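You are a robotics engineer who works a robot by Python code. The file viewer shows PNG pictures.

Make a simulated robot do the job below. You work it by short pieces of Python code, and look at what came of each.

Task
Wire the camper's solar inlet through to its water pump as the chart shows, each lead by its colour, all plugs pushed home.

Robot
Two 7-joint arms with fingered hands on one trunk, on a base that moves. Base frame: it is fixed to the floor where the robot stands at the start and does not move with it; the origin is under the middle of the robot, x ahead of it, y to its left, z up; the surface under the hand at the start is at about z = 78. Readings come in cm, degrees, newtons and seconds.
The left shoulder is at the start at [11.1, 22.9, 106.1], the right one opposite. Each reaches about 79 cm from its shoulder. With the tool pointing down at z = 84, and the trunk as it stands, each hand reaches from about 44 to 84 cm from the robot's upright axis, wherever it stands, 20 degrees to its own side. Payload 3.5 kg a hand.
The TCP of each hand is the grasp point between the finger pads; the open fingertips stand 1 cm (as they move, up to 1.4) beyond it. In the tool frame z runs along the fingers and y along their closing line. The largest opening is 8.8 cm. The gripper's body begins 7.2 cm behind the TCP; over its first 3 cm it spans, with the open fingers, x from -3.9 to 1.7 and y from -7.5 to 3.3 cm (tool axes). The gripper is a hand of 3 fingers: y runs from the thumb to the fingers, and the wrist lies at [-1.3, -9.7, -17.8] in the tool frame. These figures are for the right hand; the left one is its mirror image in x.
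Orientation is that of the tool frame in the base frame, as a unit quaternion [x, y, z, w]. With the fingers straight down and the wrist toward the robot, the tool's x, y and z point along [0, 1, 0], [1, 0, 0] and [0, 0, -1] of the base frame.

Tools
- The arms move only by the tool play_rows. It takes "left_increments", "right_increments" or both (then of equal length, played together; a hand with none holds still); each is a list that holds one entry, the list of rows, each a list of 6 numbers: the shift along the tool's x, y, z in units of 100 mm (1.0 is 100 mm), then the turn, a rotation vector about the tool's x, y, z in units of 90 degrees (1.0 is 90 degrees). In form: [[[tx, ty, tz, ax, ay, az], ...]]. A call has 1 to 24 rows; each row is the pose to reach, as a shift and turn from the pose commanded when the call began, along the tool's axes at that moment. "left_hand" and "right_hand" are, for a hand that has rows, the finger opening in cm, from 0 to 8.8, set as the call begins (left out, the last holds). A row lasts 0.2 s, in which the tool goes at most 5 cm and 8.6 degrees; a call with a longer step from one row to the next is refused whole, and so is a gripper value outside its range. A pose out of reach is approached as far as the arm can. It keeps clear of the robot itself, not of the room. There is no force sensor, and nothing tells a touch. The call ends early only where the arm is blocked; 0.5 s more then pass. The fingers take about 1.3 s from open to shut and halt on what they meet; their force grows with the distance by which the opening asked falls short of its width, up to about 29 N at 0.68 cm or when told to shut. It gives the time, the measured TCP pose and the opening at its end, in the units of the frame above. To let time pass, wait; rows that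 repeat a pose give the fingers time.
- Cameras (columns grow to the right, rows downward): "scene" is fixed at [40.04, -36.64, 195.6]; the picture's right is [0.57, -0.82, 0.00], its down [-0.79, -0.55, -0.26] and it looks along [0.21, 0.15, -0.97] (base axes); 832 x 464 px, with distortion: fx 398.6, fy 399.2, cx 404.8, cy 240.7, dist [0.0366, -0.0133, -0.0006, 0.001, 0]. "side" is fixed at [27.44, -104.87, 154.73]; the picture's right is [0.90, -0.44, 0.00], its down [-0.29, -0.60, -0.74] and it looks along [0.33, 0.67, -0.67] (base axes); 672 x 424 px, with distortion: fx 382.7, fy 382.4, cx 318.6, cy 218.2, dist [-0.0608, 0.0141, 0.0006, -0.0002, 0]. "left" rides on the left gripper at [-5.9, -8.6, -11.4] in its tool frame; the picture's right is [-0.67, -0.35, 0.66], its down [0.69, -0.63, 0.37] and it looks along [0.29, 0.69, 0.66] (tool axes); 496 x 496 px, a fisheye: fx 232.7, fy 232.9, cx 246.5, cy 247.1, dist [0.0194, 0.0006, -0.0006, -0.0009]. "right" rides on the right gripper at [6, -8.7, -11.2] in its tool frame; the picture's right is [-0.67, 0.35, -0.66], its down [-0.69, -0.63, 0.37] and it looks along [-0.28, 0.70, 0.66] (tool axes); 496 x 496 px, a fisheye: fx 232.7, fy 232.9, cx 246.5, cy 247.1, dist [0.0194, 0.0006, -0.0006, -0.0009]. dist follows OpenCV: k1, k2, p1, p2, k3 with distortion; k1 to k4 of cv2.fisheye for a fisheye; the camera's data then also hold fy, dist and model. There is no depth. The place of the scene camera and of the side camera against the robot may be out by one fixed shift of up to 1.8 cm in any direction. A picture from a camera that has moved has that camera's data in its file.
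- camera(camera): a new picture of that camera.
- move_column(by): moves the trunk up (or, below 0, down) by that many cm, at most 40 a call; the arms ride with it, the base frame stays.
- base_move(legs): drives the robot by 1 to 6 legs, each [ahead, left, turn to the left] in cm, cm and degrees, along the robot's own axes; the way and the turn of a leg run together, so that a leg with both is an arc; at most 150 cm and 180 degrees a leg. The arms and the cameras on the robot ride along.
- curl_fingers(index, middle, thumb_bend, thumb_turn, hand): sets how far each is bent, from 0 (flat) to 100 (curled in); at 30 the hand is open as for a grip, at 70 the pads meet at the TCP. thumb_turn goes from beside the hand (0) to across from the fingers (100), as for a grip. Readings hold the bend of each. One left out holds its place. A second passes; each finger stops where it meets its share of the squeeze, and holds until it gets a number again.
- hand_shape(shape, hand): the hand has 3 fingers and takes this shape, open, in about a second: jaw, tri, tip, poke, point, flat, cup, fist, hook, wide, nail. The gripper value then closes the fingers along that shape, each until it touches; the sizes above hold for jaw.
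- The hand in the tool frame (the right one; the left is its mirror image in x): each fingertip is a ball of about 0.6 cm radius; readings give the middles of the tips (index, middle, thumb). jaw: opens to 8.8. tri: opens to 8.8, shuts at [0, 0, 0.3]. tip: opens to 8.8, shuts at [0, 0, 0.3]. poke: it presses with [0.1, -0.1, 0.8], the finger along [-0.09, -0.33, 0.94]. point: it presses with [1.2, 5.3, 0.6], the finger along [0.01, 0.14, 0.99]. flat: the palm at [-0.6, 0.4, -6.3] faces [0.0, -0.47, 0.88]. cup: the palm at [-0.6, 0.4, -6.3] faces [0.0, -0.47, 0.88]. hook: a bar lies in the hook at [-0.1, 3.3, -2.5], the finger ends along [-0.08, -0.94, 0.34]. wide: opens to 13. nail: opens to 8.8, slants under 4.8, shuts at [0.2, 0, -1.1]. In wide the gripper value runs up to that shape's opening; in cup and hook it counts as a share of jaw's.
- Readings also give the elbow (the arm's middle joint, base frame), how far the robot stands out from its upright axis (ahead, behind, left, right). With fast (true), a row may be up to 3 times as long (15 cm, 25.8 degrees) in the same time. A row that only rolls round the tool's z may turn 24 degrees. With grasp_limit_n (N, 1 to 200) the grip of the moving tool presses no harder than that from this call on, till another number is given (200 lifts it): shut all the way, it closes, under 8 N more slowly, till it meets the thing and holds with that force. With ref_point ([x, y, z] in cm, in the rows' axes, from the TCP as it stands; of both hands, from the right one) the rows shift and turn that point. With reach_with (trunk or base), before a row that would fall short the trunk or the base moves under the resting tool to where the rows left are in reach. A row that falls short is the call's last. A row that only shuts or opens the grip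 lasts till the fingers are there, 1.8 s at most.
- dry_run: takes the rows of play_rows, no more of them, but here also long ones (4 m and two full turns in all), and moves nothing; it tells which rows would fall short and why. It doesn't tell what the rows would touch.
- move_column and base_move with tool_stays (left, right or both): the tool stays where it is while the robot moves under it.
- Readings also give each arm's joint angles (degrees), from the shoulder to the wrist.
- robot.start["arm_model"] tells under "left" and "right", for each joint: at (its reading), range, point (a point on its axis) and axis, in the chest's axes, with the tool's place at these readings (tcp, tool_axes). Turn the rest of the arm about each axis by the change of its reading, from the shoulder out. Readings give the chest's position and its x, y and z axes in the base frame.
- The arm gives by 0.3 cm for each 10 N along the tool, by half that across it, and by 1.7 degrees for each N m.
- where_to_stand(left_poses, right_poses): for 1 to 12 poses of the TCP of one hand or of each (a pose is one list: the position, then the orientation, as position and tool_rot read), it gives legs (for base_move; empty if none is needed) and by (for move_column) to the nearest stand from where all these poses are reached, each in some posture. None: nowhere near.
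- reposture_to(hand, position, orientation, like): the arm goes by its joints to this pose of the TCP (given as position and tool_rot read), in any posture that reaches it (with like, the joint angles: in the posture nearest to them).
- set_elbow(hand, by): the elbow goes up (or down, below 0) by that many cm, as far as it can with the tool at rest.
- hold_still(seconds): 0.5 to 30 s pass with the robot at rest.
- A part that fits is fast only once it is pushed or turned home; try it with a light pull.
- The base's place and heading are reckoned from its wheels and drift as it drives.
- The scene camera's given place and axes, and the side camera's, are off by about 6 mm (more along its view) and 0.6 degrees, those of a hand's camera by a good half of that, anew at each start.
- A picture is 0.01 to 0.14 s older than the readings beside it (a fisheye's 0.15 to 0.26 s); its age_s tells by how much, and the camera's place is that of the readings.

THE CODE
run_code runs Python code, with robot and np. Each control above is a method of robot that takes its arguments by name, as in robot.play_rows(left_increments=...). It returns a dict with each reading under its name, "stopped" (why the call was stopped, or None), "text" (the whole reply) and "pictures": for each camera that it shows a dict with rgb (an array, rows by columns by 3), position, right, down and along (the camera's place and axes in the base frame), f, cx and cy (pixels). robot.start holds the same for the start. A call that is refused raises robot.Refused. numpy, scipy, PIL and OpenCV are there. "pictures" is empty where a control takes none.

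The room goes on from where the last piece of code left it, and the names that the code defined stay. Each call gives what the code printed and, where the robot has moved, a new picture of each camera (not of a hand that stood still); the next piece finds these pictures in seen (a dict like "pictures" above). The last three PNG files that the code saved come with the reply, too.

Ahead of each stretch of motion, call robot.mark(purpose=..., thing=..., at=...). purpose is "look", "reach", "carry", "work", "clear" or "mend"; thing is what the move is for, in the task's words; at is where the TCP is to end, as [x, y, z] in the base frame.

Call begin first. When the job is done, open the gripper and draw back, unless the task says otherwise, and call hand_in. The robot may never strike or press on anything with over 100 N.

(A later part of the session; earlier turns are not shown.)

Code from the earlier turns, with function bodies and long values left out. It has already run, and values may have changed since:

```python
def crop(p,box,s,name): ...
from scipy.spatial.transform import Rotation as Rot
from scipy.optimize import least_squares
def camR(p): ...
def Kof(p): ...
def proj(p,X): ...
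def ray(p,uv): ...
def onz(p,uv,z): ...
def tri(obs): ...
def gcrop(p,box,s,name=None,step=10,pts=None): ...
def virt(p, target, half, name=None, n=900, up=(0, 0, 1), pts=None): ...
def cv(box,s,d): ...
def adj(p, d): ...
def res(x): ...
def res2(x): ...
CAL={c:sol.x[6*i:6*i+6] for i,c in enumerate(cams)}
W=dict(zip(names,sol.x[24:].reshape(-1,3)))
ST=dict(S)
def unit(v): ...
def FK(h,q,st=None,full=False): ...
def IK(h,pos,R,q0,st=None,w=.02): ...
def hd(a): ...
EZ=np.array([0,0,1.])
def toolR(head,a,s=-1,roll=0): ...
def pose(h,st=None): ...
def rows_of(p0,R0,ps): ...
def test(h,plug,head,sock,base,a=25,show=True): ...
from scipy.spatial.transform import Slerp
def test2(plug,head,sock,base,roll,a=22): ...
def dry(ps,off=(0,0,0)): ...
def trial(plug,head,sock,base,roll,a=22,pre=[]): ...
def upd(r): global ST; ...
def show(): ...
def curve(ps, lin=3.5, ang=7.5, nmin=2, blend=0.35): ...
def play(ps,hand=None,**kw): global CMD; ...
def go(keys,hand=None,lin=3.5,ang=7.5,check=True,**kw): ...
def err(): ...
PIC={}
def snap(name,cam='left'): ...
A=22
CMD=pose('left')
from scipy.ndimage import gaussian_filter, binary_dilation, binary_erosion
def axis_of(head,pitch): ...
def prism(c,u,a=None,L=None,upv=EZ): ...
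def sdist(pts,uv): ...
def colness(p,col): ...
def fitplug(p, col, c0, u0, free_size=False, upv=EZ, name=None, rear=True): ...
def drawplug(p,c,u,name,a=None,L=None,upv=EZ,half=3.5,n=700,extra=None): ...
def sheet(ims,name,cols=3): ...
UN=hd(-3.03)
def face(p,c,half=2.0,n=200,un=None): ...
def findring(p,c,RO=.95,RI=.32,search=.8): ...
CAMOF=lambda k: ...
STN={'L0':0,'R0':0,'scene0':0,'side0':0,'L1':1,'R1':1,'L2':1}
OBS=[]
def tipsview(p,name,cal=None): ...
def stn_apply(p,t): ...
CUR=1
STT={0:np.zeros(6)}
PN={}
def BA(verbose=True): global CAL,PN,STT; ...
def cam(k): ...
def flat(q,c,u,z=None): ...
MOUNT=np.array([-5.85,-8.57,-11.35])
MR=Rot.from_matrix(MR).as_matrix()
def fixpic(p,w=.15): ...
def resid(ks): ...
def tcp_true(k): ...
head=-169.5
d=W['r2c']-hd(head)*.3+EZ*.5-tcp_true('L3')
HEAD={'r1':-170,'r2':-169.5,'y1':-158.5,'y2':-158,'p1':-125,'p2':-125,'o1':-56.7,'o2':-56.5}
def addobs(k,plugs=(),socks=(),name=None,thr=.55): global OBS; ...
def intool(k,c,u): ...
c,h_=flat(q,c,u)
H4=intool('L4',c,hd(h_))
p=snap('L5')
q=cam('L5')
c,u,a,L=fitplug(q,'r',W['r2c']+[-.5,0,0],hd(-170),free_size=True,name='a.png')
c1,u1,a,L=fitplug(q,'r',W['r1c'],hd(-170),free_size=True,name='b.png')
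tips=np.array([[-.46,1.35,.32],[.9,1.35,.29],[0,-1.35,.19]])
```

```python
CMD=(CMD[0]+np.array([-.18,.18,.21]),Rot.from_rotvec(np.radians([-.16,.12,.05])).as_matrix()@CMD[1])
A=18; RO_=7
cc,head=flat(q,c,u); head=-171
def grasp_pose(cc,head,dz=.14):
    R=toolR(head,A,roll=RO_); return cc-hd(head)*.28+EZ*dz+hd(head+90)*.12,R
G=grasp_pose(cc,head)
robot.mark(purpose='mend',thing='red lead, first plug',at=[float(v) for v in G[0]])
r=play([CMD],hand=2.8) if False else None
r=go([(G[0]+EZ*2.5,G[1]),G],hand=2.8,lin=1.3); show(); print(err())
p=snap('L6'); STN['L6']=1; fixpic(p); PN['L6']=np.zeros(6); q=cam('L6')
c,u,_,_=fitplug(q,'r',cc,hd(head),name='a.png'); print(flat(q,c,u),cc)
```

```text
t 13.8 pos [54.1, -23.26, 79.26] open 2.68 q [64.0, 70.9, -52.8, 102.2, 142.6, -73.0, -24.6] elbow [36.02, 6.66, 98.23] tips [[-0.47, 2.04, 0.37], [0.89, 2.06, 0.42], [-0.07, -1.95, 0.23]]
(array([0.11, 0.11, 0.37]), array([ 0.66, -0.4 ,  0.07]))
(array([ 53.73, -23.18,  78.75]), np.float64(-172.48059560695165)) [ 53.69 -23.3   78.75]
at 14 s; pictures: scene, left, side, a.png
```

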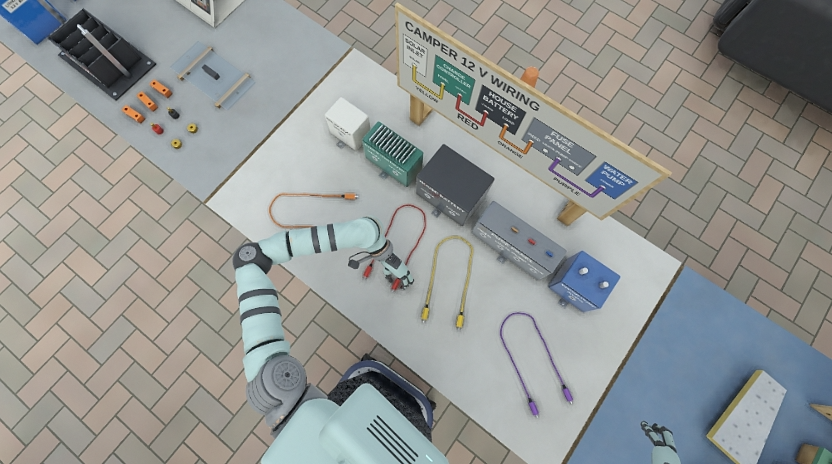

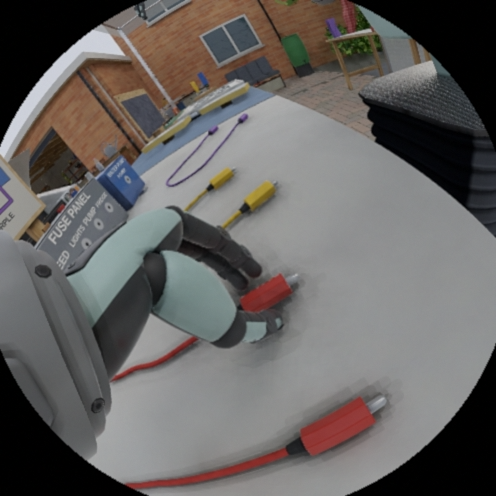

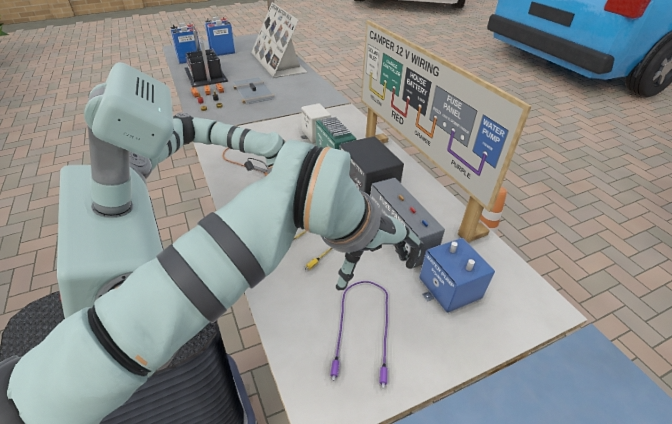

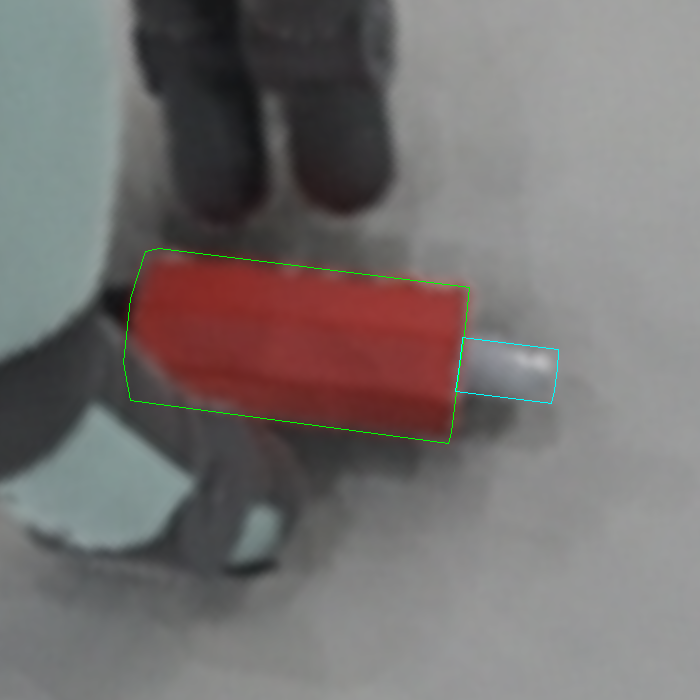

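```python
RO_=4.0; head=-171.5
r=play([(CMD[0]+EZ*.02,toolR(head,A,roll=5.5)),(CMD[0]+EZ*.02,toolR(head,A,roll=RO_))]); show(); print(err())
r=play([CMD],hand=0,grasp_limit_n=12); show(); print(err(),ST['left_bend'])
p=snap('L7'); STN['L7']=1; fixpic(p); PN['L7']=np.zeros(6)
addobs('L7',['r1','y1','y2','p1'],['LIGHTS','PUMP','FRIDGE','POWER'],'b.png'); BA(); q=cam('L7'); ZC=W['r1c'][2]
c,u,_,_=fitplug(q,'r',cc,hd(head),name='a.png'); c,h_=flat(q,c,u); H=intool('L7',c,hd(h_)); print(c,h_,'in tool',H,tcp_true('L7'))
def heights(H,st=None):
    T=np.array((st or ST)['left_fingertips']); w=unit(np.cross(H[1],[0,1,0])); w*=-np.sign(w[2]); return (T-H[0])@w,(T-H[0])@H[1]
print(heights(H))
```

```text
t 14.7 pos [54.15, -23.3, 79.18] open 2.64 q [66.0, 70.5, -54.3, 102.2, 141.2, -74.5, -21.8] elbow [36.95, 6.75, 98.57] tips [[-0.47, 2.04, 0.37], [0.85, 1.95, 0.33], [-0.08, -2.08, 0.27]]
(array([0.16, 0.07, 0.27]), array([ 0.14, -0.37,  0.03]))
t 15.4 pos [54.1, -23.3, 79.31] open 1.5 q [66.1, 70.5, -54.4, 102.2, 141.2, -74.7, -21.7] elbow [36.71, 6.61, 98.46] tips [[-0.52, 0.99, 0.33], [0.92, 1.47, 0.34], [-0.13, -1.72, 0.29]]
(array([0.11, 0.07, 0.4 ]), array([ 0.25, -0.25,  0.01])) [65.0, 62.0, 62.0, 100.0]
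L7 LIGHTS 0.69 [-0.29 -0.73]
L7 PUMP 0.75 [-0.32 -0.51]
L7 FRIDGE 0.74 [-0.28 -0.28]
L7 POWER 0.91 [-0.21 -0.11]
rms 0.44 left [-0.11 -0.18  0.39 -0.1  -0.06  0.07] stn {0: array([ 0.22, -0.49,  0.03,  0.  ,  0.03, -0.07])}
{'L0': 0.2, 'L1': 0.07, 'L2': 0.15, 'L3': 0.25, 'L4': 0.14, 'L5': 0.1, 'L7': 0.1, 'R0': 0.16, 'R1': 0.11, 'scene0': 0.15, 'side0': 0.1}
heading -3.28 z sock 82.97 z plug 78.79
sd left [0.07 0.08 0.13 0.1  0.13 0.13] sd z 0.15
[ 53.67 -23.17  78.78] -175.0156051218354 in tool (array([-0.21, -0.14,  0.56]), array([-0.95, -0.06,  0.3 ])) [ 54.04 -23.22  79.26]
(array([ 0.31, -0.13,  0.23]), array([ 0.16, -1.24, -0.05]))
at 15 s; pictures: scene, left, side, b.png, a.png
```

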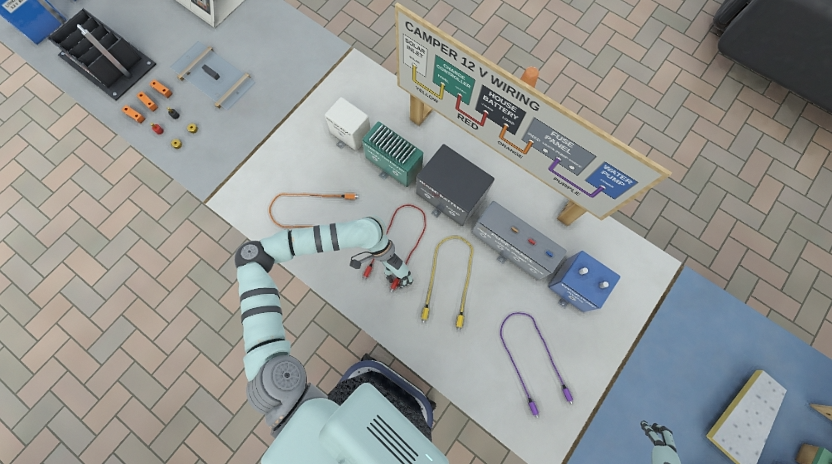

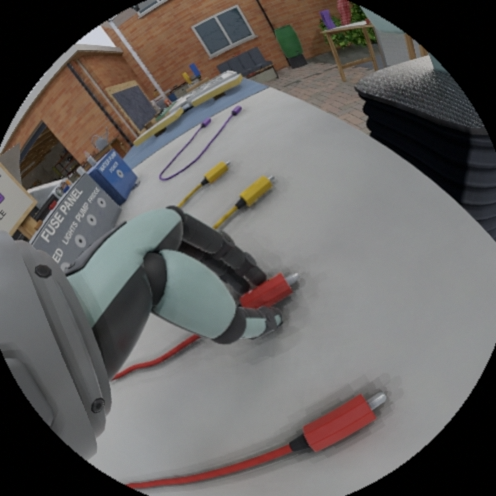

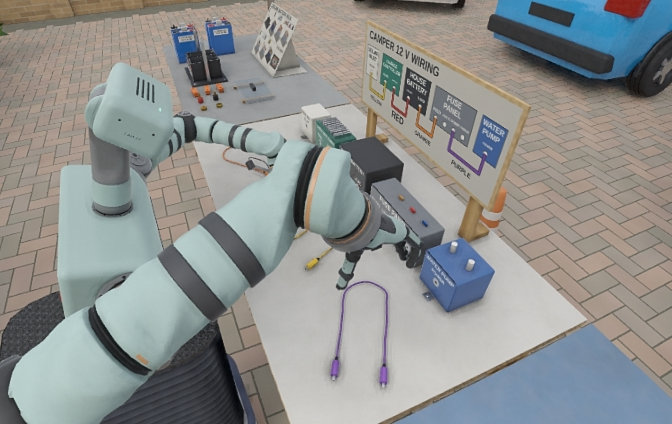

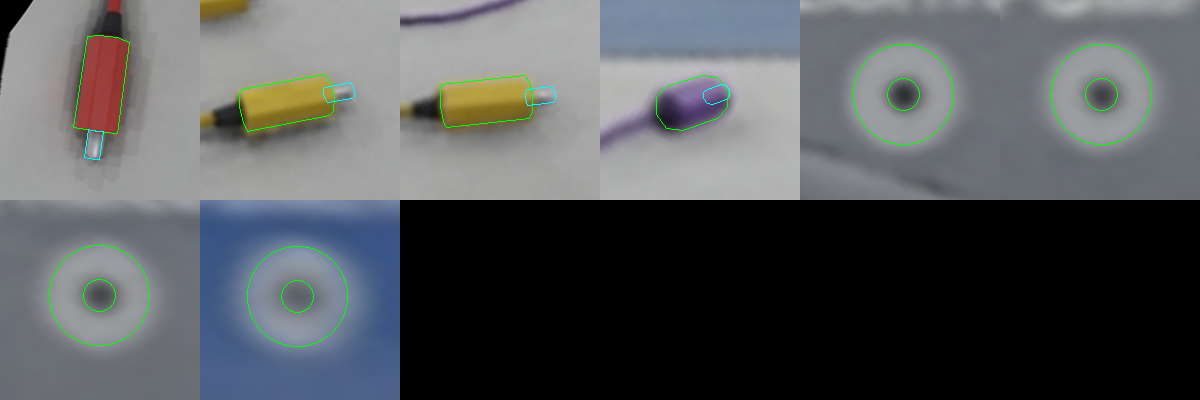

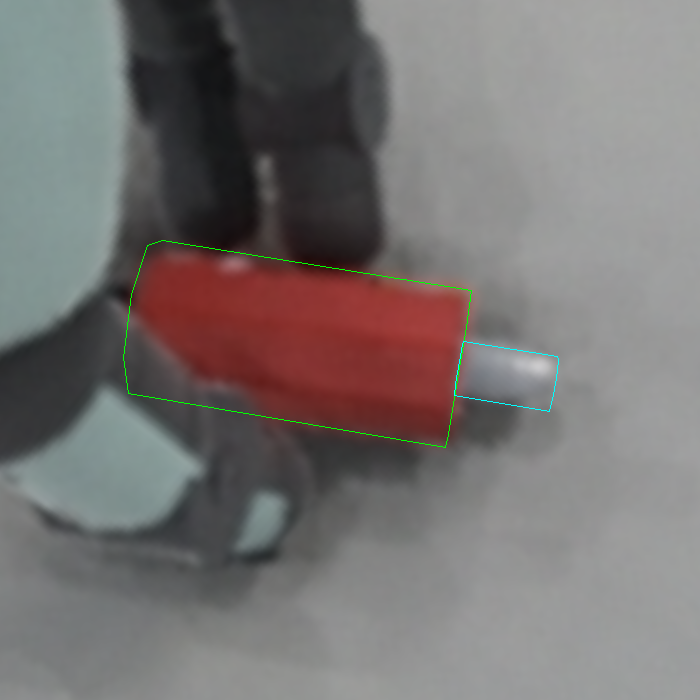

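```python
r=play([(CMD[0]+EZ*.28,CMD[1])]*2,hand=0,grasp_limit_n=16); show(); print(err(),ST['left_bend'])
p=snap('L8'); STN['L8']=1; fixpic(p); PN['L8']=np.zeros(6); q=cam('L8')
def inhand(k,col,H,name='a.png'):
    p=PIC[k]; q=cam(k); c,u,_,_=fitplug(q,col,tcp_true(k)+p['Rt']@H[0],p['Rt']@H[1],name=name,upv=-p['Rt'][:,2]); return intool(k,c,u)
H8=inhand('L8','r',H); print(H8,heights(H8))
if ST['left_opening']>1.2:
    r=play([(CMD[0]+EZ*z,CMD[1]) for z in(.4,1.1,1.9)]); show(); print(err(),ST['left_bend'])
    p=snap('L9'); STN['L9']=1; fixpic(p); PN['L9']=np.zeros(6)
    H9=inhand('L9','r',H8,'b.png'); print(H9,heights(H9))
```

```text
t 16.4 pos [54.07, -23.39, 79.18] open 1.08 q [65.9, 70.7, -54.2, 102.5, 141.3, -74.5, -21.7] elbow [37.04, 6.69, 98.38] tips [[-0.44, 0.82, 0.27], [0.9, 1.0, 0.28], [-0.08, -1.28, 0.15]]
(array([ 0.08, -0.02, -0.01]), array([ 0.01, -0.16,  0.04])) [68.0, 67.0, 64.0, 100.0]
(array([-0.1 , -0.24,  0.58]), array([-0.95, -0.09,  0.31])) (array([ 0.4 , -0.03,  0.4 ]), array([ 0.13, -1.15, -0.06]))
at 16 s; pictures: scene, side, a.png
```

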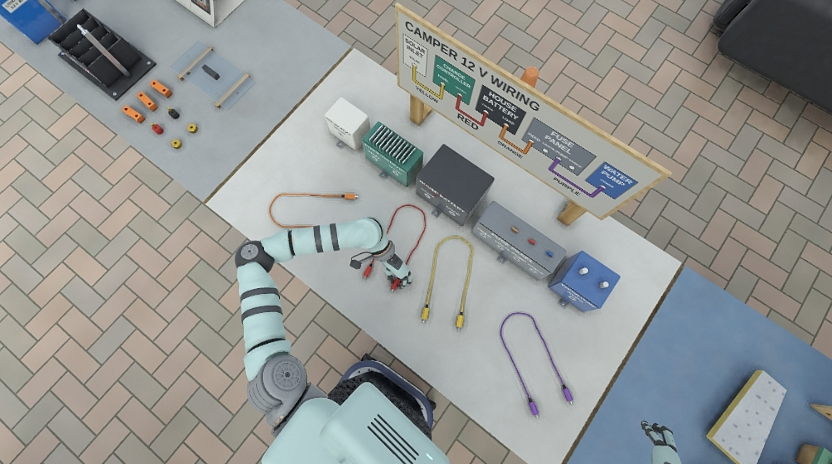

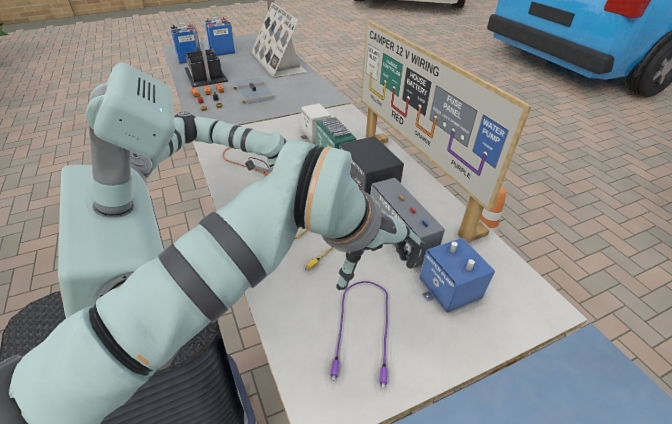

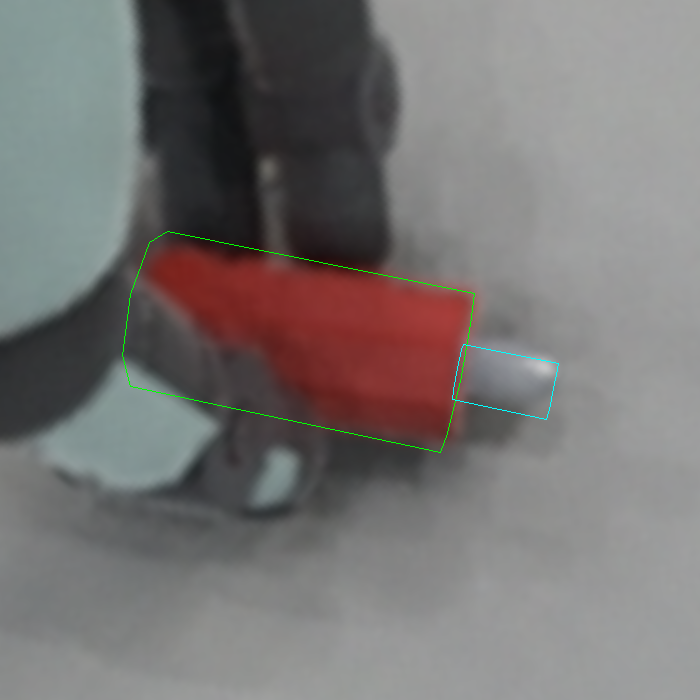

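```python
robot.mark(purpose='carry',thing='red lead, first plug',at=[float(v) for v in W['BATT']-UN*1.9+EZ*.5])
r=play([(CMD[0]+EZ*z,CMD[1]) for z in(.4,1.1,1.9,2.7,3.3)]); show(); print(err(),ST['left_bend'])
p=snap('L9'); STN['L9']=1; fixpic(p); PN['L9']=np.zeros(6)
if ST['left_opening']>.7:
    H9=inhand('L9','r',H8,'b.png'); print(H9,heights(H9))
```

```text
t 17.9 pos [53.98, -23.18, 82.61] open 1.13 q [68.9, 72.9, -53.1, 104.1, 144.6, -77.0, -18.3] elbow [36.77, 7.02, 99.92] tips [[-0.35, 0.94, 0.34], [0.9, 1.0, 0.28], [-0.08, -1.28, 0.15]]
(array([-0.01,  0.19,  0.12]), array([ 0.01, -0.16,  0.04])) [68.0, 67.0, 63.0, 100.0]
(array([-0.11, -0.15,  0.53]), array([-0.96, -0.04,  0.28])) (array([ 0.25, -0.05,  0.35]), array([ 0.14, -1.08, -0.09]))
at 18 s; pictures: scene, left, side, b.png
```

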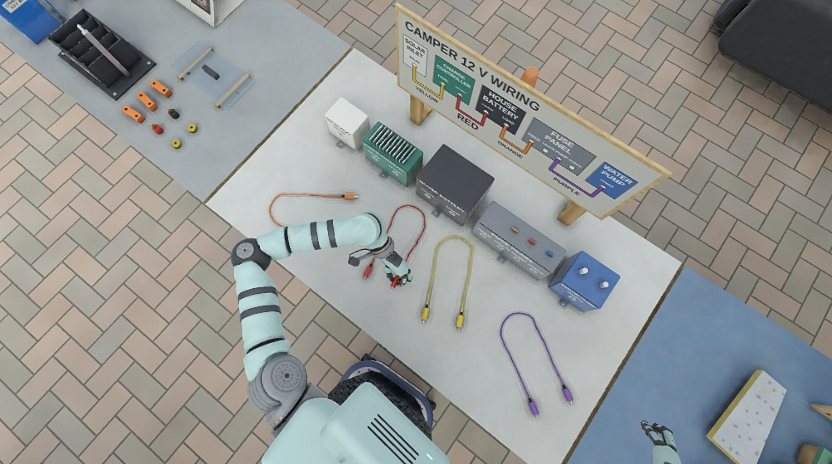

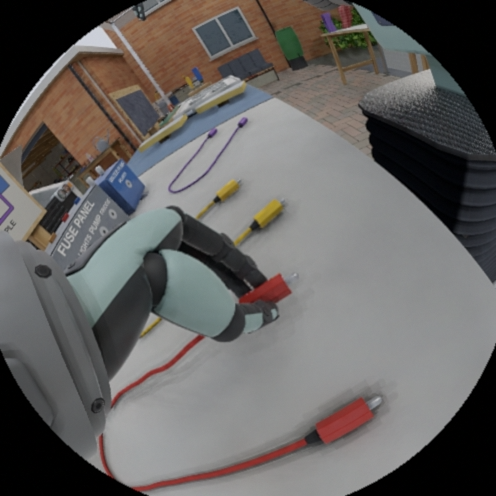

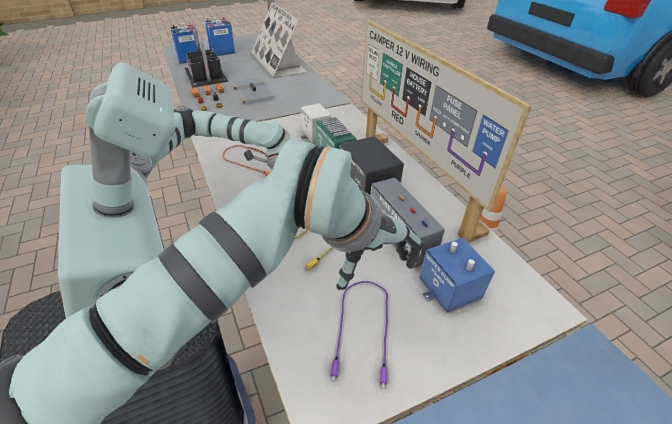

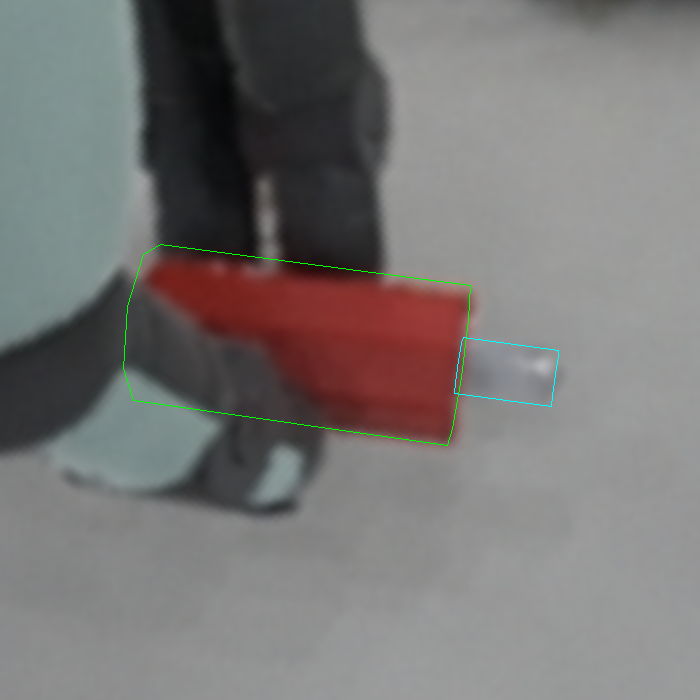

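```python
from scipy.ndimage import map_coordinates
def edgefit(q,col,c,u,name=None,smin=-1.3,bmin=.45):
    # local edges of the body (two sides, front) by the chroma's half step; returns centre, axis, half width as seen
    m=colness(q,col); dbg=[]
    for it in range(3):
        view=unit(c-q['position']); e2=unit(np.cross(view,u)); e1=unit(np.cross(e2,view))
        t=np.linspace(-.4,.4,41); E={1:[],-1:[],0:[]}
        def edge(X,n):
            uv=proj(q,X+t[:,None]*n); v=map_coordinates(m,[uv[:,1],uv[:,0]],order=3,mode='nearest')
            g=-np.gradient(v); i=np.argmax(gaussian_filter(g,2)); lo=max(i-10,0); hi=min(i+11,41); w=np.maximum(g[lo:hi],0)
            return (w@t[lo:hi])/max(w.sum(),1e-6),v[lo],v[hi-1]
        ref=np.median(map_coordinates(m,proj(q,c+np.linspace(.6,1.3,8)[:,None]*u)[:,::-1].T,order=1))
        up=1 if (proj(q,c+e2)[0]-proj(q,c)[0])[1]<0 else -1
        for sgn in(1,-1):
            for s in np.arange(smin if sgn==up else bmin,1.36,.05):
                d,vi,vo=edge(c+u*s+e2*sgn*.77,e2*sgn)
                if vi>.5*ref and vo<.35*ref: E[sgn].append((s,sgn*(.77+d)))
        for w_ in np.r_[np.arange(-.6,-.34,.05),np.arange(.35,.61,.05)]:
            d,vi,vo=edge(c+u*1.6+e2*w_,u); E[0].append((w_,1.6+d))
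        a,b,fr=map(np.array,(E[1],E[-1],E[0]))
        s=least_squares(lambda x:np.r_[x[0]+x[1]*a[:,0]+x[2]-a[:,1],x[0]+x[1]*b[:,0]-x[2]-b[:,1]],[0,0,.77],loss='soft_l1',f_scale=.02); x=s.x
        dbg=np.r_[c+a[:,:1]*u+a[:,1:]*e2,c+b[:,:1]*u+b[:,1:]*e2,c+fr[:,1:]*u+fr[:,:1]*e2]
        bulge=abs(unit(c+u*1.6-q['position'])@u)*.6
        c=c+e2*x[0]+u*(np.median(fr[:,1])-1.6-bulge); u=unit(u+e2*x[1])
    if name: drawplug(q,c,u,name,a=.72,upv=-q['Rt'][:,2] if 'Rt' in q else EZ,extra=dbg,half=3)
    return c,u,x[2]
def inhand(k,col,H,name='a.png'):
    p=PIC[k]; q=cam(k); c,u,w=edgefit(q,col,tcp_true(k)+p['Rt']@H[0],p['Rt']@H[1],name=name); print('half width',round(w,3)); return intool(k,c,u)
def onplane(H,y0,yaw):
    # slide the fit along the camera's rays into the pinch plane y = y0 + yaw * (way along the plug)
    C=MOUNT+CAL['left'][:3]@MR; c,u=H; n=unit(np.array([0,1,0])-np.tan(np.radians(yaw))*unit([u[0],0,u[2]]))
    o=np.array([c[0],y0,c[2]]); f=lambda X:C+(X-C)*((o-C)@n)/((X-C)@n)
    a,b=f(c+u*1.6),f(c-u*1.0); u2=unit(a-b); return a-u2*1.6,u2
addobs('L8',['r1','y1','y2','p1'],['LIGHTS','PUMP','FRIDGE','POWER']); addobs('L9',['y1','y2','p1','p2'],['PUMP','FRIDGE','POWER']); BA(); ZC=W['r1c'][2]
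for k in('L7','L8'):
    q=cam(k); c,u,w=edgefit(q,'r',cc,hd(-173),name='a.png'); c,h_=flat(q,c,u); print(k,w,c,h_,intool(k,c,hd(h_)),PIC[k]['st']['left_fingertips'])
H9=inhand('L9','r',H9,'b.png'); print(H9)
for yaw in(-3,0,3): 
    Hh=onplane(H9,-.155,yaw); print(yaw,Hh,'tip',Hh[0]+Hh[1]*2.55)
PIC['scene9']=dict(seen['scene']); STN['scene9']=0; qs=cam('scene9'); p=PIC['L9']
drawplug(qs,tcp_true('L9')+p['Rt']@H9[0],p['Rt']@H9[1],'c.png',half=5)
```

```text
L8 LIGHTS 0.69 [0.01 0.5 ]
L8 PUMP 0.74 [-0.15  0.49]
L8 FRIDGE 0.77 [-0.27  0.46]
L8 POWER 0.89 [-0.33  0.49]
L9 PUMP 0.68 [-0.34 -0.7 ]
L9 FRIDGE 0.73 [ 0.03 -0.06]
L9 POWER 0.87 [0.3  0.08]
rms 0.45 left [-0.11 -0.17  0.39 -0.1  -0.05  0.07] stn {0: array([ 0.22, -0.49,  0.02,  0.  ,  0.03, -0.07])}
{'L0': 0.2, 'L1': 0.07, 'L2': 0.16, 'L3': 0.23, 'L4': 0.14, 'L5': 0.11, 'L7': 0.09, 'L8': 0.12, 'L9': 0.24, 'R0': 0.17, 'R1': 0.12, 'scene0': 0.15, 'side0': 0.11}
heading -3.27 z sock 82.96 z plug 78.78
sd left [0.07 0.08 0.13 0.1  0.13 0.13] sd z 0.14
L7 0.7698349698137162 [ 53.64 -23.13  78.78] -172.53292190350288 (array([-0.21, -0.19,  0.56]), array([-0.95, -0.02,  0.3 ])) [[-0.52, 0.99, 0.33], [0.92, 1.47, 0.34], [-0.13, -1.72, 0.29]]
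L8 0.7634251273009172 [ 53.65 -23.12  78.78] -173.88102706160714 (array([-0.18, -0.31,  0.53]), array([-0.95, -0.04,  0.3 ])) [[-0.44, 0.82, 0.27], [0.9, 1.0, 0.28], [-0.08, -1.28, 0.15]]
half width 0.757
(array([-0.1 , -0.2 ,  0.55]), array([-0.96, -0.02,  0.28]))
-3 (array([-0.08, -0.16,  0.61]), array([-0.97, -0.05,  0.23])) tip [-2.56 -0.29  1.19]
0 (array([-0.07, -0.16,  0.61]), array([-0.95,  0.  ,  0.31])) tip [-2.5  -0.16  1.4 ]
3 (array([-0.08, -0.15,  0.61]), array([-0.92,  0.05,  0.39])) tip [-2.43 -0.02  1.6 ]
at 18 s; pictures: a.png, b.png, c.png
```

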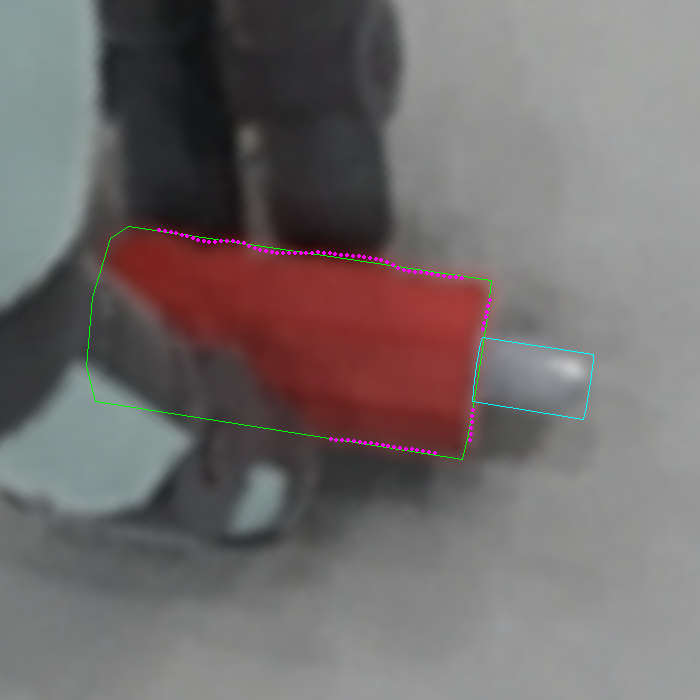

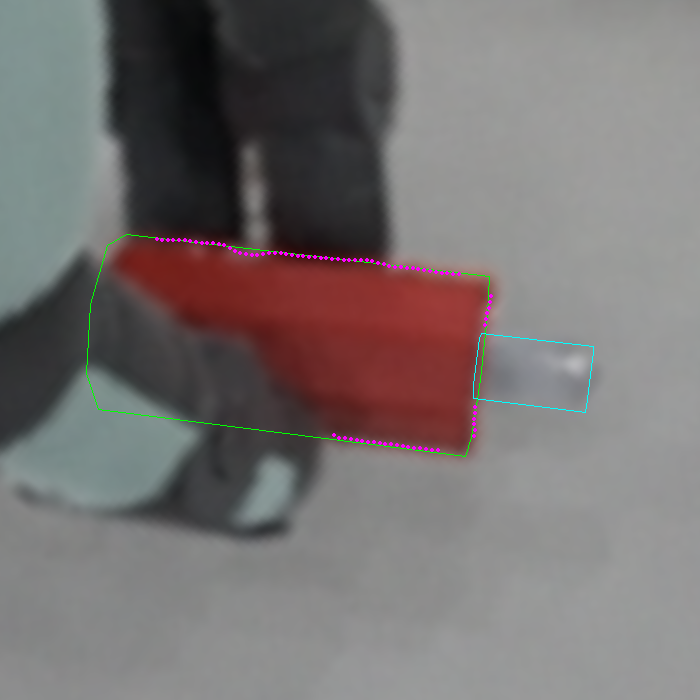

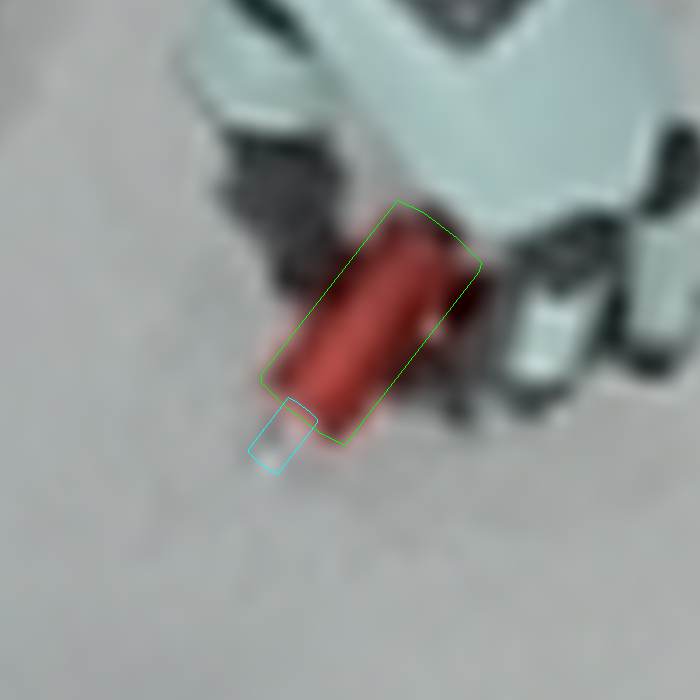

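```python
H=onplane(H9,-.23,0); print(H)
UN=hd(-3.2); UY=np.cross(EZ,UN)
def Rfor(H,roll=0,un=None):
    un=UN if un is None else un
    u=H[1]; y=unit(np.array([0,1,0])-u*u[1]); Bt=np.c_[u,y,np.cross(u,y)]
    uy=np.cross(EZ,un); Bw=np.c_[un,uy,EZ]
    return Rot.from_rotvec(un*np.radians(roll)).as_matrix()@Bw@Bt.T
def at_socket(sock,H,gap,roll=0,off=np.zeros(3)):
    # TCP pose that puts the pin's tip gap cm before the ring's face
    R=Rfor(H,roll); return W[sock]+off-UN*gap-R@(H[0]+H[1]*2.55),R
def slerp(Ra,Rb,t,ccw=True):
    return Slerp([0,1],Rot.from_matrix([Ra,Rb]))(t).as_matrix()
T=at_socket('BATT',H,5); print(T[0])
p0,R0=CMD
keys=[(p0+np.array([0,0,6]),toolR(-155,A,roll=3)),(np.array([59,-16,92.]),toolR(-80,A)),(T[0]-UN*3.5+EZ*2.5+UY*-1,toolR(-20,A)),T]
r=go(keys,lin=3.0,ang=7.8); show(); print(err())
p=snap('L10'); STN['L10']=1; fixpic(p); PN['L10']=np.zeros(6)
H10=inhand('L10','r',H,'b.png'); print(H10,onplane(H10,-.23,0))
addobs('L10',[],['SOLAR','PANEL','BATT','CHARGE','LOAD'],'a.png')
```

```text
(array([-0.11, -0.23,  0.49]), array([-0.95,  0.  ,  0.31]))
[73.05 -3.8  83.4 ]
t 22.9 pos [73.1, -3.73, 83.52] open 1.04 q [88.3, 66.3, -72.7, 86.2, 89.0, -113.8, 171.3] elbow [41.55, 2.6, 103.75] tips [[-0.35, 0.94, 0.34], [0.86, 0.9, 0.21], [-0.15, -1.4, 0.16]]
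(array([0.05, 0.07, 0.12]), array([ 0.19, -0.23, -0.25]))
half width 0.747
(array([-0.14, -0.25,  0.51]), array([-0.95, -0.02,  0.32])) (array([-0.13, -0.23,  0.54]), array([-0.93,  0.  ,  0.36]))
L10 SOLAR 0.33 [ 0.09 -2.34]
L10 PANEL 0.86 [-0.02  1.24]
L10 BATT 0.81 [0.14 1.77]
L10 CHARGE 0.23 [-13.42  -9.41]
L10 LOAD 0.0 [ 4.51 -5.07]
at 23 s; pictures: scene, left, side, b.png, a.png
```

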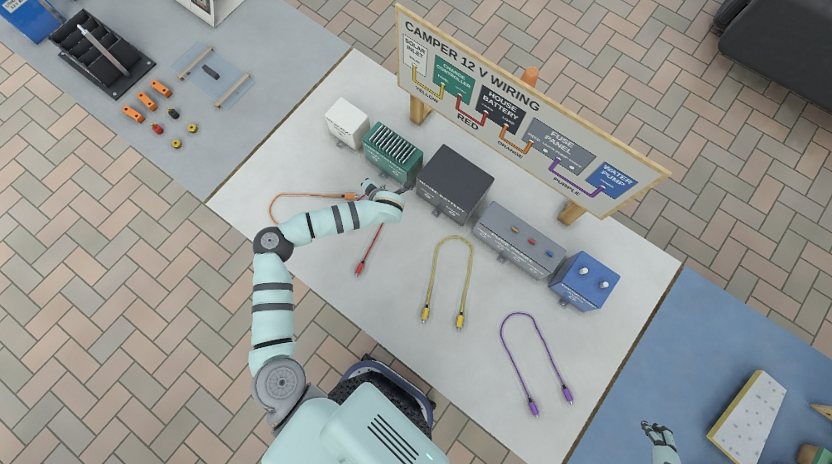

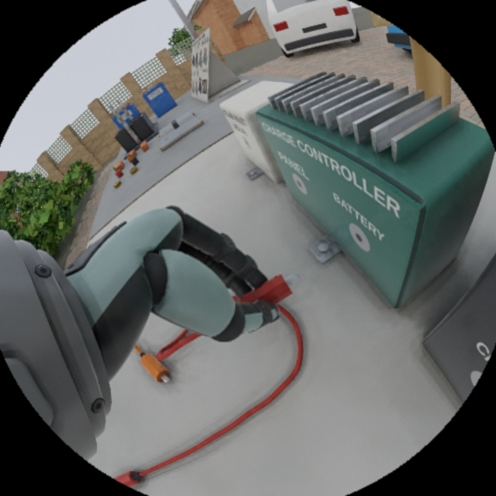

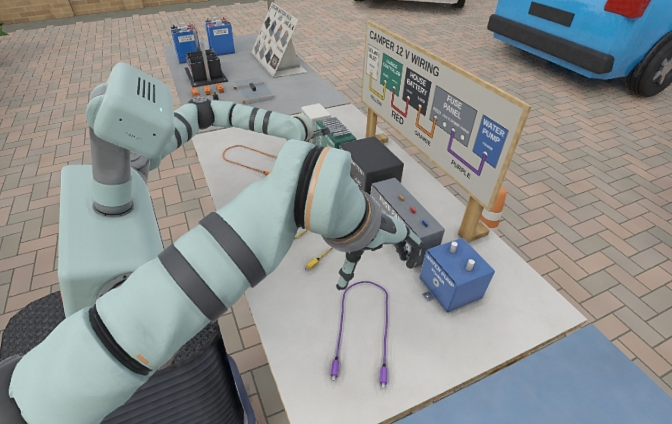

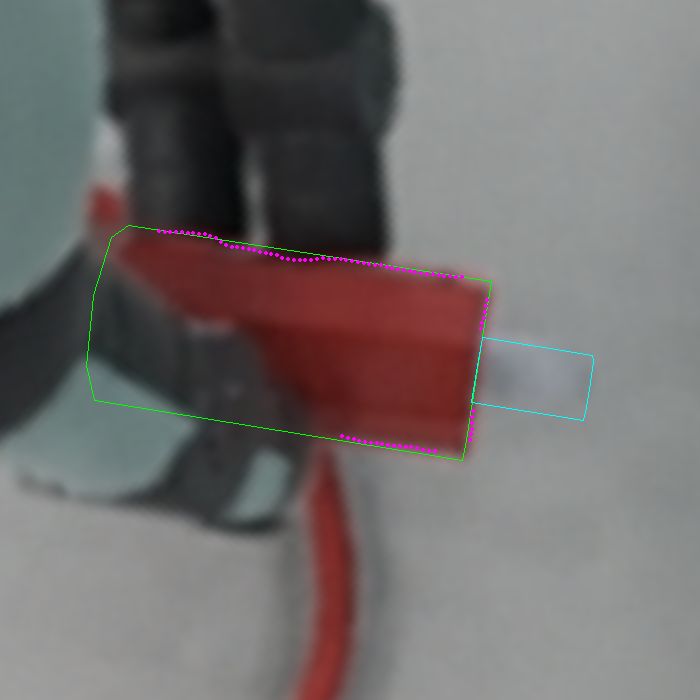

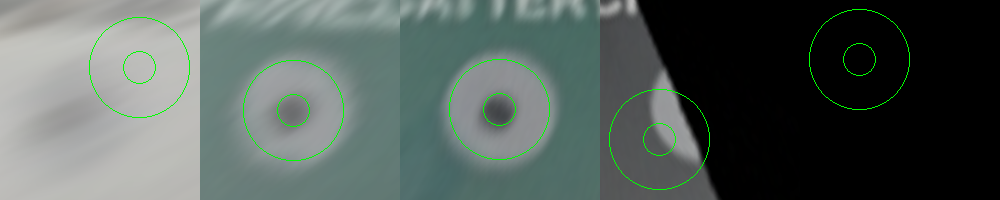

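```python
q=cam('L10')
gcrop(q,(220,110,400,280),6,'a.png',pts=proj(q,[W[n] for n in('SOLAR','PANEL','BATT','b1','b2')]))
c,u,w=edgefit(q,'o',W['o1c'],hd(-56.7),name='b.png',bmin=-1.3); print(flat(q,c,u),W['o1c'])
qs=adj(seen['scene'],CAL['scene']); qs=stn_apply(qs,STT[0]); 
for qq in(cam('scene0'),qs):
    c,u,a,L=fitplug(qq,'o',W['o2c'],hd(-56.7),free_size=True); print(flat(qq,c,u))
gcrop(qs,(320,160,420,290),8,'c.png',pts=proj(qs,[W['o1c'],W['o2c'],W['r1c']]))
```

```text
Traceback (most recent call last):
  File "code32", line 4, in <module>
    c,u,w=edgefit(q,'o',W['o1c'],hd(-56.7),name='b.png',bmin=-1.3); print(flat(q,c,u),W['o1c'])
          ~~~~~~~^^^^^^^^^^^^^^^^^^^^^^^^^^^^^^^^^^^^^^^^^^^^^^^^^
  File "code30", line 22, in edgefit
    s=least_squares(lambda x:np.r_[x[0]+x[1]*a[:,0]+x[2]-a[:,1],x[0]+x[1]*b[:,0]-x[2]-b[:,1]],[0,0,.77],loss='soft_l1',f_scale=.02); x=s.x
  File "code30", line 22, in <lambda>
    s=least_squares(lambda x:np.r_[x[0]+x[1]*a[:,0]+x[2]-a[:,1],x[0]+x[1]*b[:,0]-x[2]-b[:,1]],[0,0,.77],loss='soft_l1',f_scale=.02); x=s.x
                                             ~^^^^^
IndexError: too many indices for array: array is 1-dimensional, but 2 were indexed
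at 23 s; pictures: a.png
```

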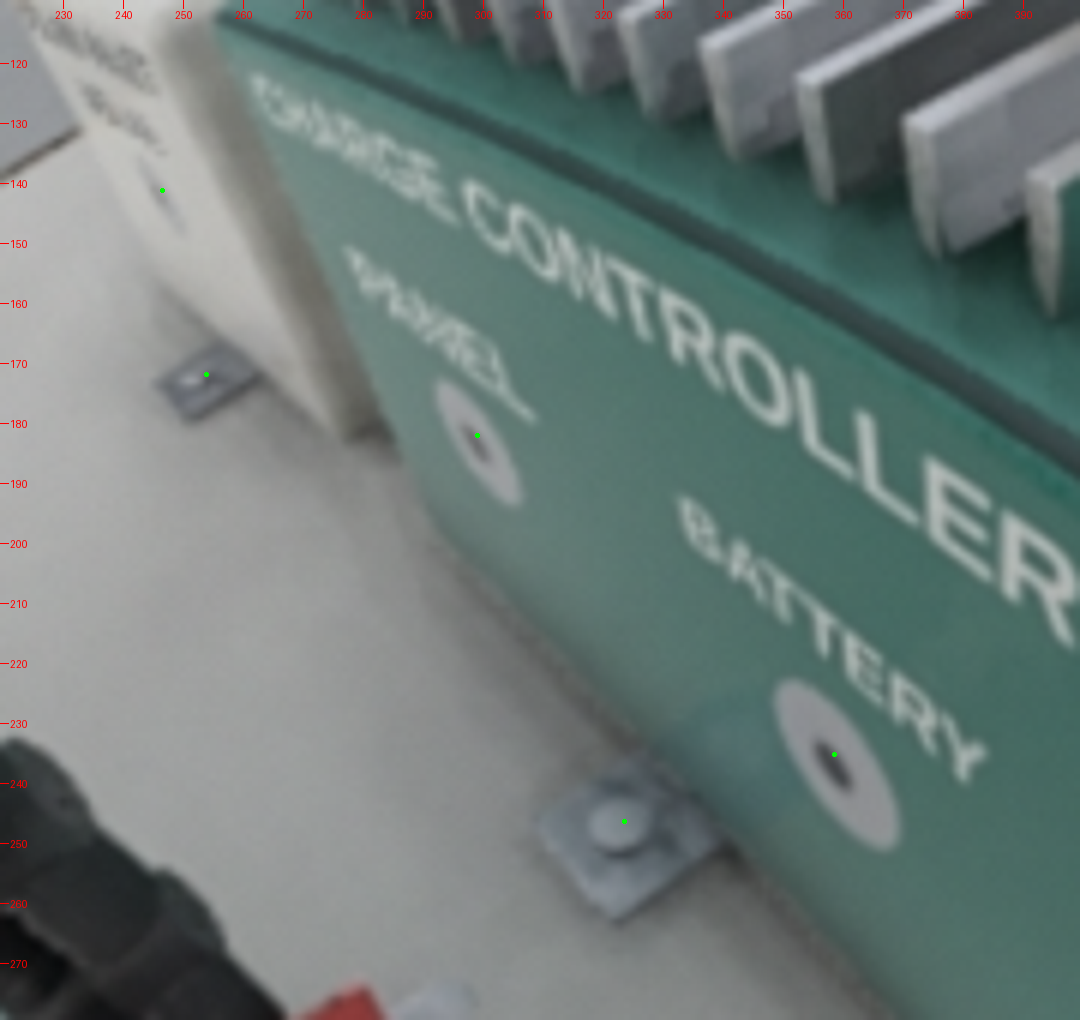

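```python
print(proj(q,[W['o1c'],W['o2c'],W['r1c']]))
gcrop(q,(100,290,330,496),4,'a.png',pts=proj(q,[W['o1c'],W['o2c'],W['r1c']]))
qs=adj(seen['scene'],CAL['scene']); qs=stn_apply(qs,STT[0])
gcrop(qs,(320,160,420,290),8,'c.png',pts=proj(qs,[W['o1c'],W['o2c'],W['r1c']]))
```

```text
[[202.86 284.91]
 [153.17 366.68]
 [136.48 501.01]]
at 23 s; pictures: a.png, c.png
```

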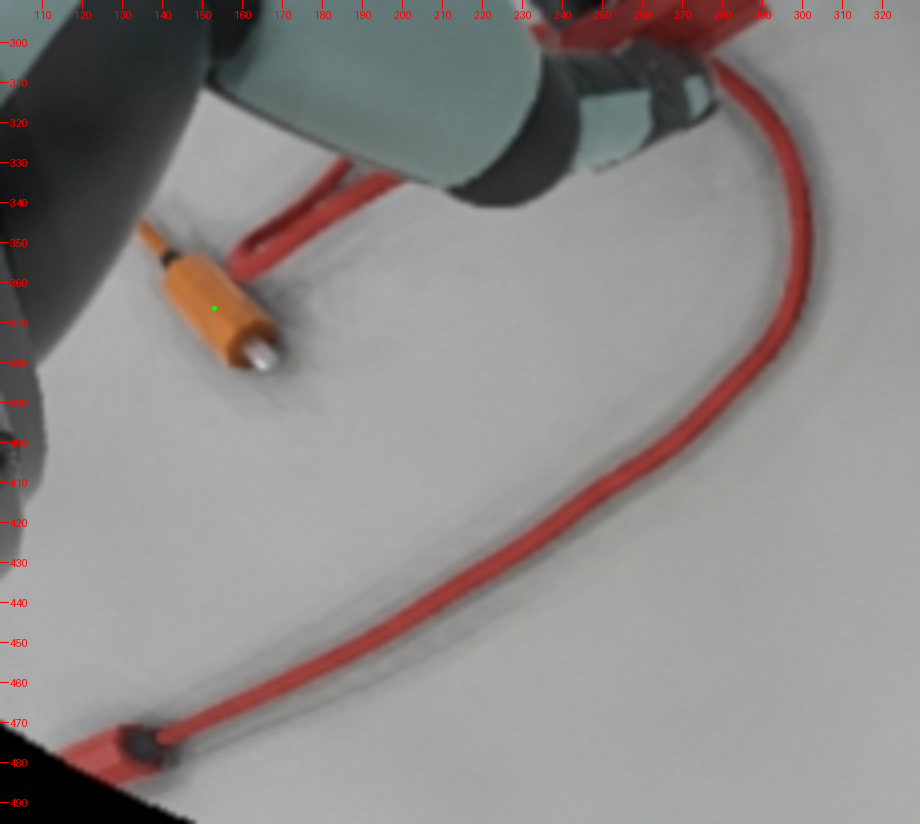

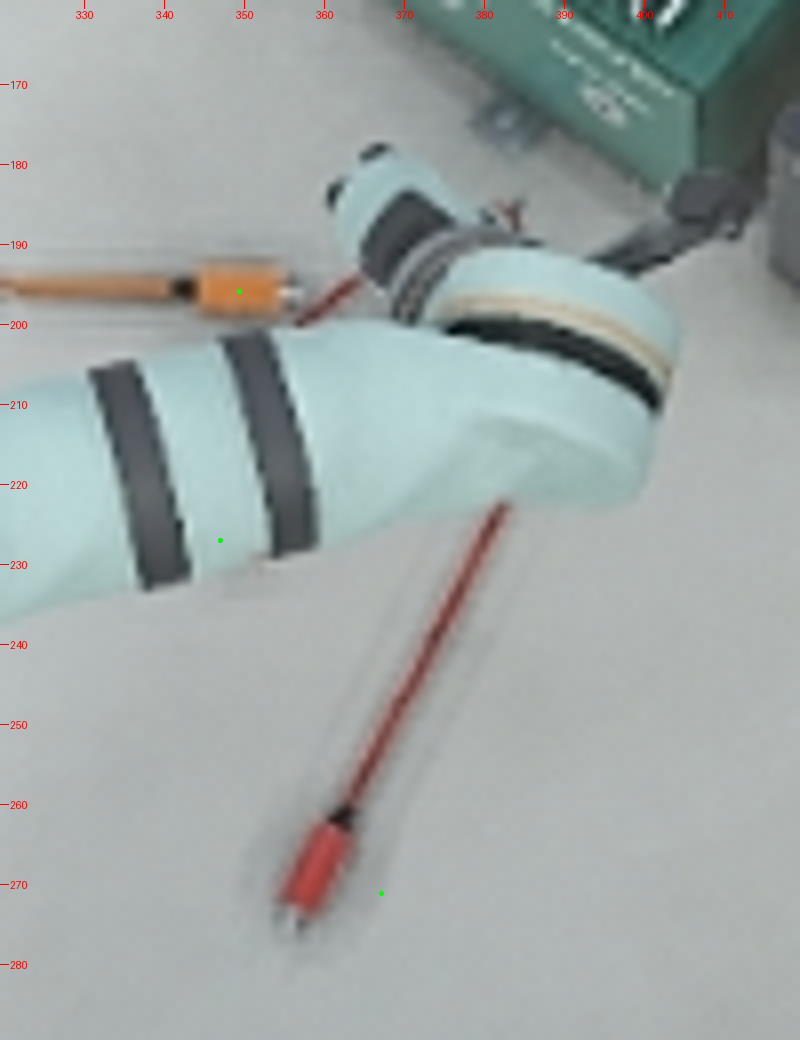

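```python
addobs('L10',['o2'],['PANEL','BATT'],'a.png')
OBS+=[('L10','b2',np.array([322.5,246.8]),.8),('L10','b1',np.array([252.8,172.8]),.8),('L10','SOLAR',np.array([246.8,142.3]),.6)]
BA(); resid(['L10']); print(PN['L10'][:3]@camR(PIC['L10']),W['BATT'],W['PANEL'])
def miss(k,sock,H):
    p=PIC[k]; tip=tcp_true(k)+p['Rt']@(H[0]+H[1]*2.55); d=W[sock]-tip; u=p['Rt']@H[1]
    print('to hole: along %.2f left %.2f up %.2f; axis yaw %.1f pitch %.1f'%(d@UN,d@UY,d[2],np.degrees(np.arcsin(u@UY)),np.degrees(np.arcsin(u[2])))); return d
H10=inhand('L10','r',H,'b.png'); print(H10)
H=onplane(H10,-.245,-.7); print(H)
d=miss('L10','BATT',H)
```

```text
L10 PANEL 0.86 [-0.02  1.24]
L10 BATT 0.81 [0.14 1.77]
rms 0.45 left [-0.12 -0.17  0.39 -0.09  0.    0.02] stn {0: array([ 0.17, -0.39,  0.02,  0.02,  0.06, -0.1 ])}
{'L0': 0.21, 'L1': 0.07, 'L10': 0.23, 'L2': 0.17, 'L3': 0.23, 'L4': 0.14, 'L5': 0.11, 'L7': 0.09, 'L8': 0.11, 'L9': 0.24, 'R0': 0.17, 'R1': 0.12, 'scene0': 0.15, 'side0': 0.12}
heading -3.25 z sock 82.9 z plug 78.75
sd left [0.06 0.08 0.11 0.08 0.11 0.12] sd z 0.14
L10 o2c [0.11 0.22]
L10 PANEL [-0.03 -0.06]
L10 BATT [-0.13 -0.1 ]
L10 b2 [0.28 0.34]
L10 b1 [ 0.48 -0.23]
L10 SOLAR [-0.13 -0.26]
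[ 0.02 -0.02  0.05] [80.83 -4.52 82.9 ] [81.27  3.52 82.89]
half width 0.747
(array([-0.15, -0.26,  0.52]), array([-0.95, -0.02,  0.32]))
(array([-0.14, -0.25,  0.54]), array([-0.94, -0.01,  0.33]))
to hole: along 4.87 left -0.05 up -0.14; axis yaw -0.8 pitch -1.5
at 23 s; pictures: a.png, b.png
```

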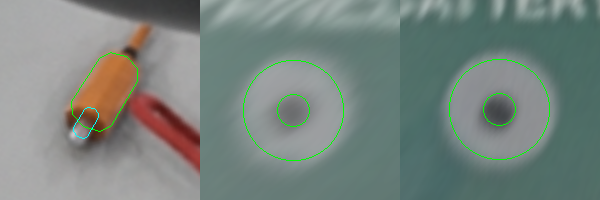

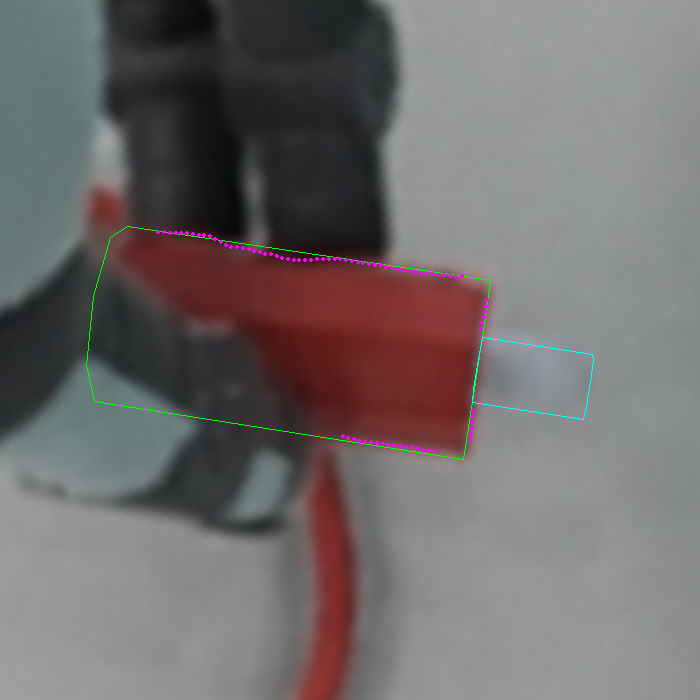

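```python
UN=hd(-3.25); UY=np.cross(EZ,UN)
def aimed(k,sock,H,gap,roll=0,off=np.zeros(3)):
    T=at_socket(sock,H,gap,roll,off); p=PIC[k]
    return p['cmd'][0]+T[0]-tcp_true(k),T[1]@p['Rt'].T@p['cmd'][1]
PIC['L10']['cmd']=CMD
def look(k):
    p=snap(k); STN[k]=CUR; fixpic(p); PN[k]=np.zeros(6); p['cmd']=CMD; return p
r=go([aimed('L10','BATT',H,.7)],lin=1.5); show(); print(err())
look('L11'); H11=inhand('L11','r',H,'b.png'); print(H11)
addobs('L11',[],['PANEL','BATT'],'a.png')
q=cam('L11'); gcrop(q,(220,170,380,330),6,'c.png',pts=proj(q,[W[n] for n in('SOLAR','PANEL','BATT','b1','b2')]))
d=miss('L11','BATT',H)
```

```text
t 24.4 pos [77.38, -4.06, 83.14] open 1.07 q [89.4, 58.8, -71.7, 72.5, 84.1, -109.0, 164.7] elbow [44.2, -0.32, 102.53] tips [[-0.47, 0.87, 0.27], [0.86, 0.9, 0.21], [0.03, -1.41, 0.18]]
(array([ 0.19,  0.06, -0.04]), array([ 0.13, -0.33, -0.02]))
half width 0.746
(array([-0.12, -0.21,  0.51]), array([-0.94, -0.02,  0.34]))
L11 PANEL 0.56 [0.62 0.72]
L11 BATT 0.47 [0.86 1.73]
to hole: along 0.60 left -0.04 up 0.20; axis yaw 0.2 pitch 0.1
at 24 s; pictures: scene, left, side, b.png, a.png, c.png
```

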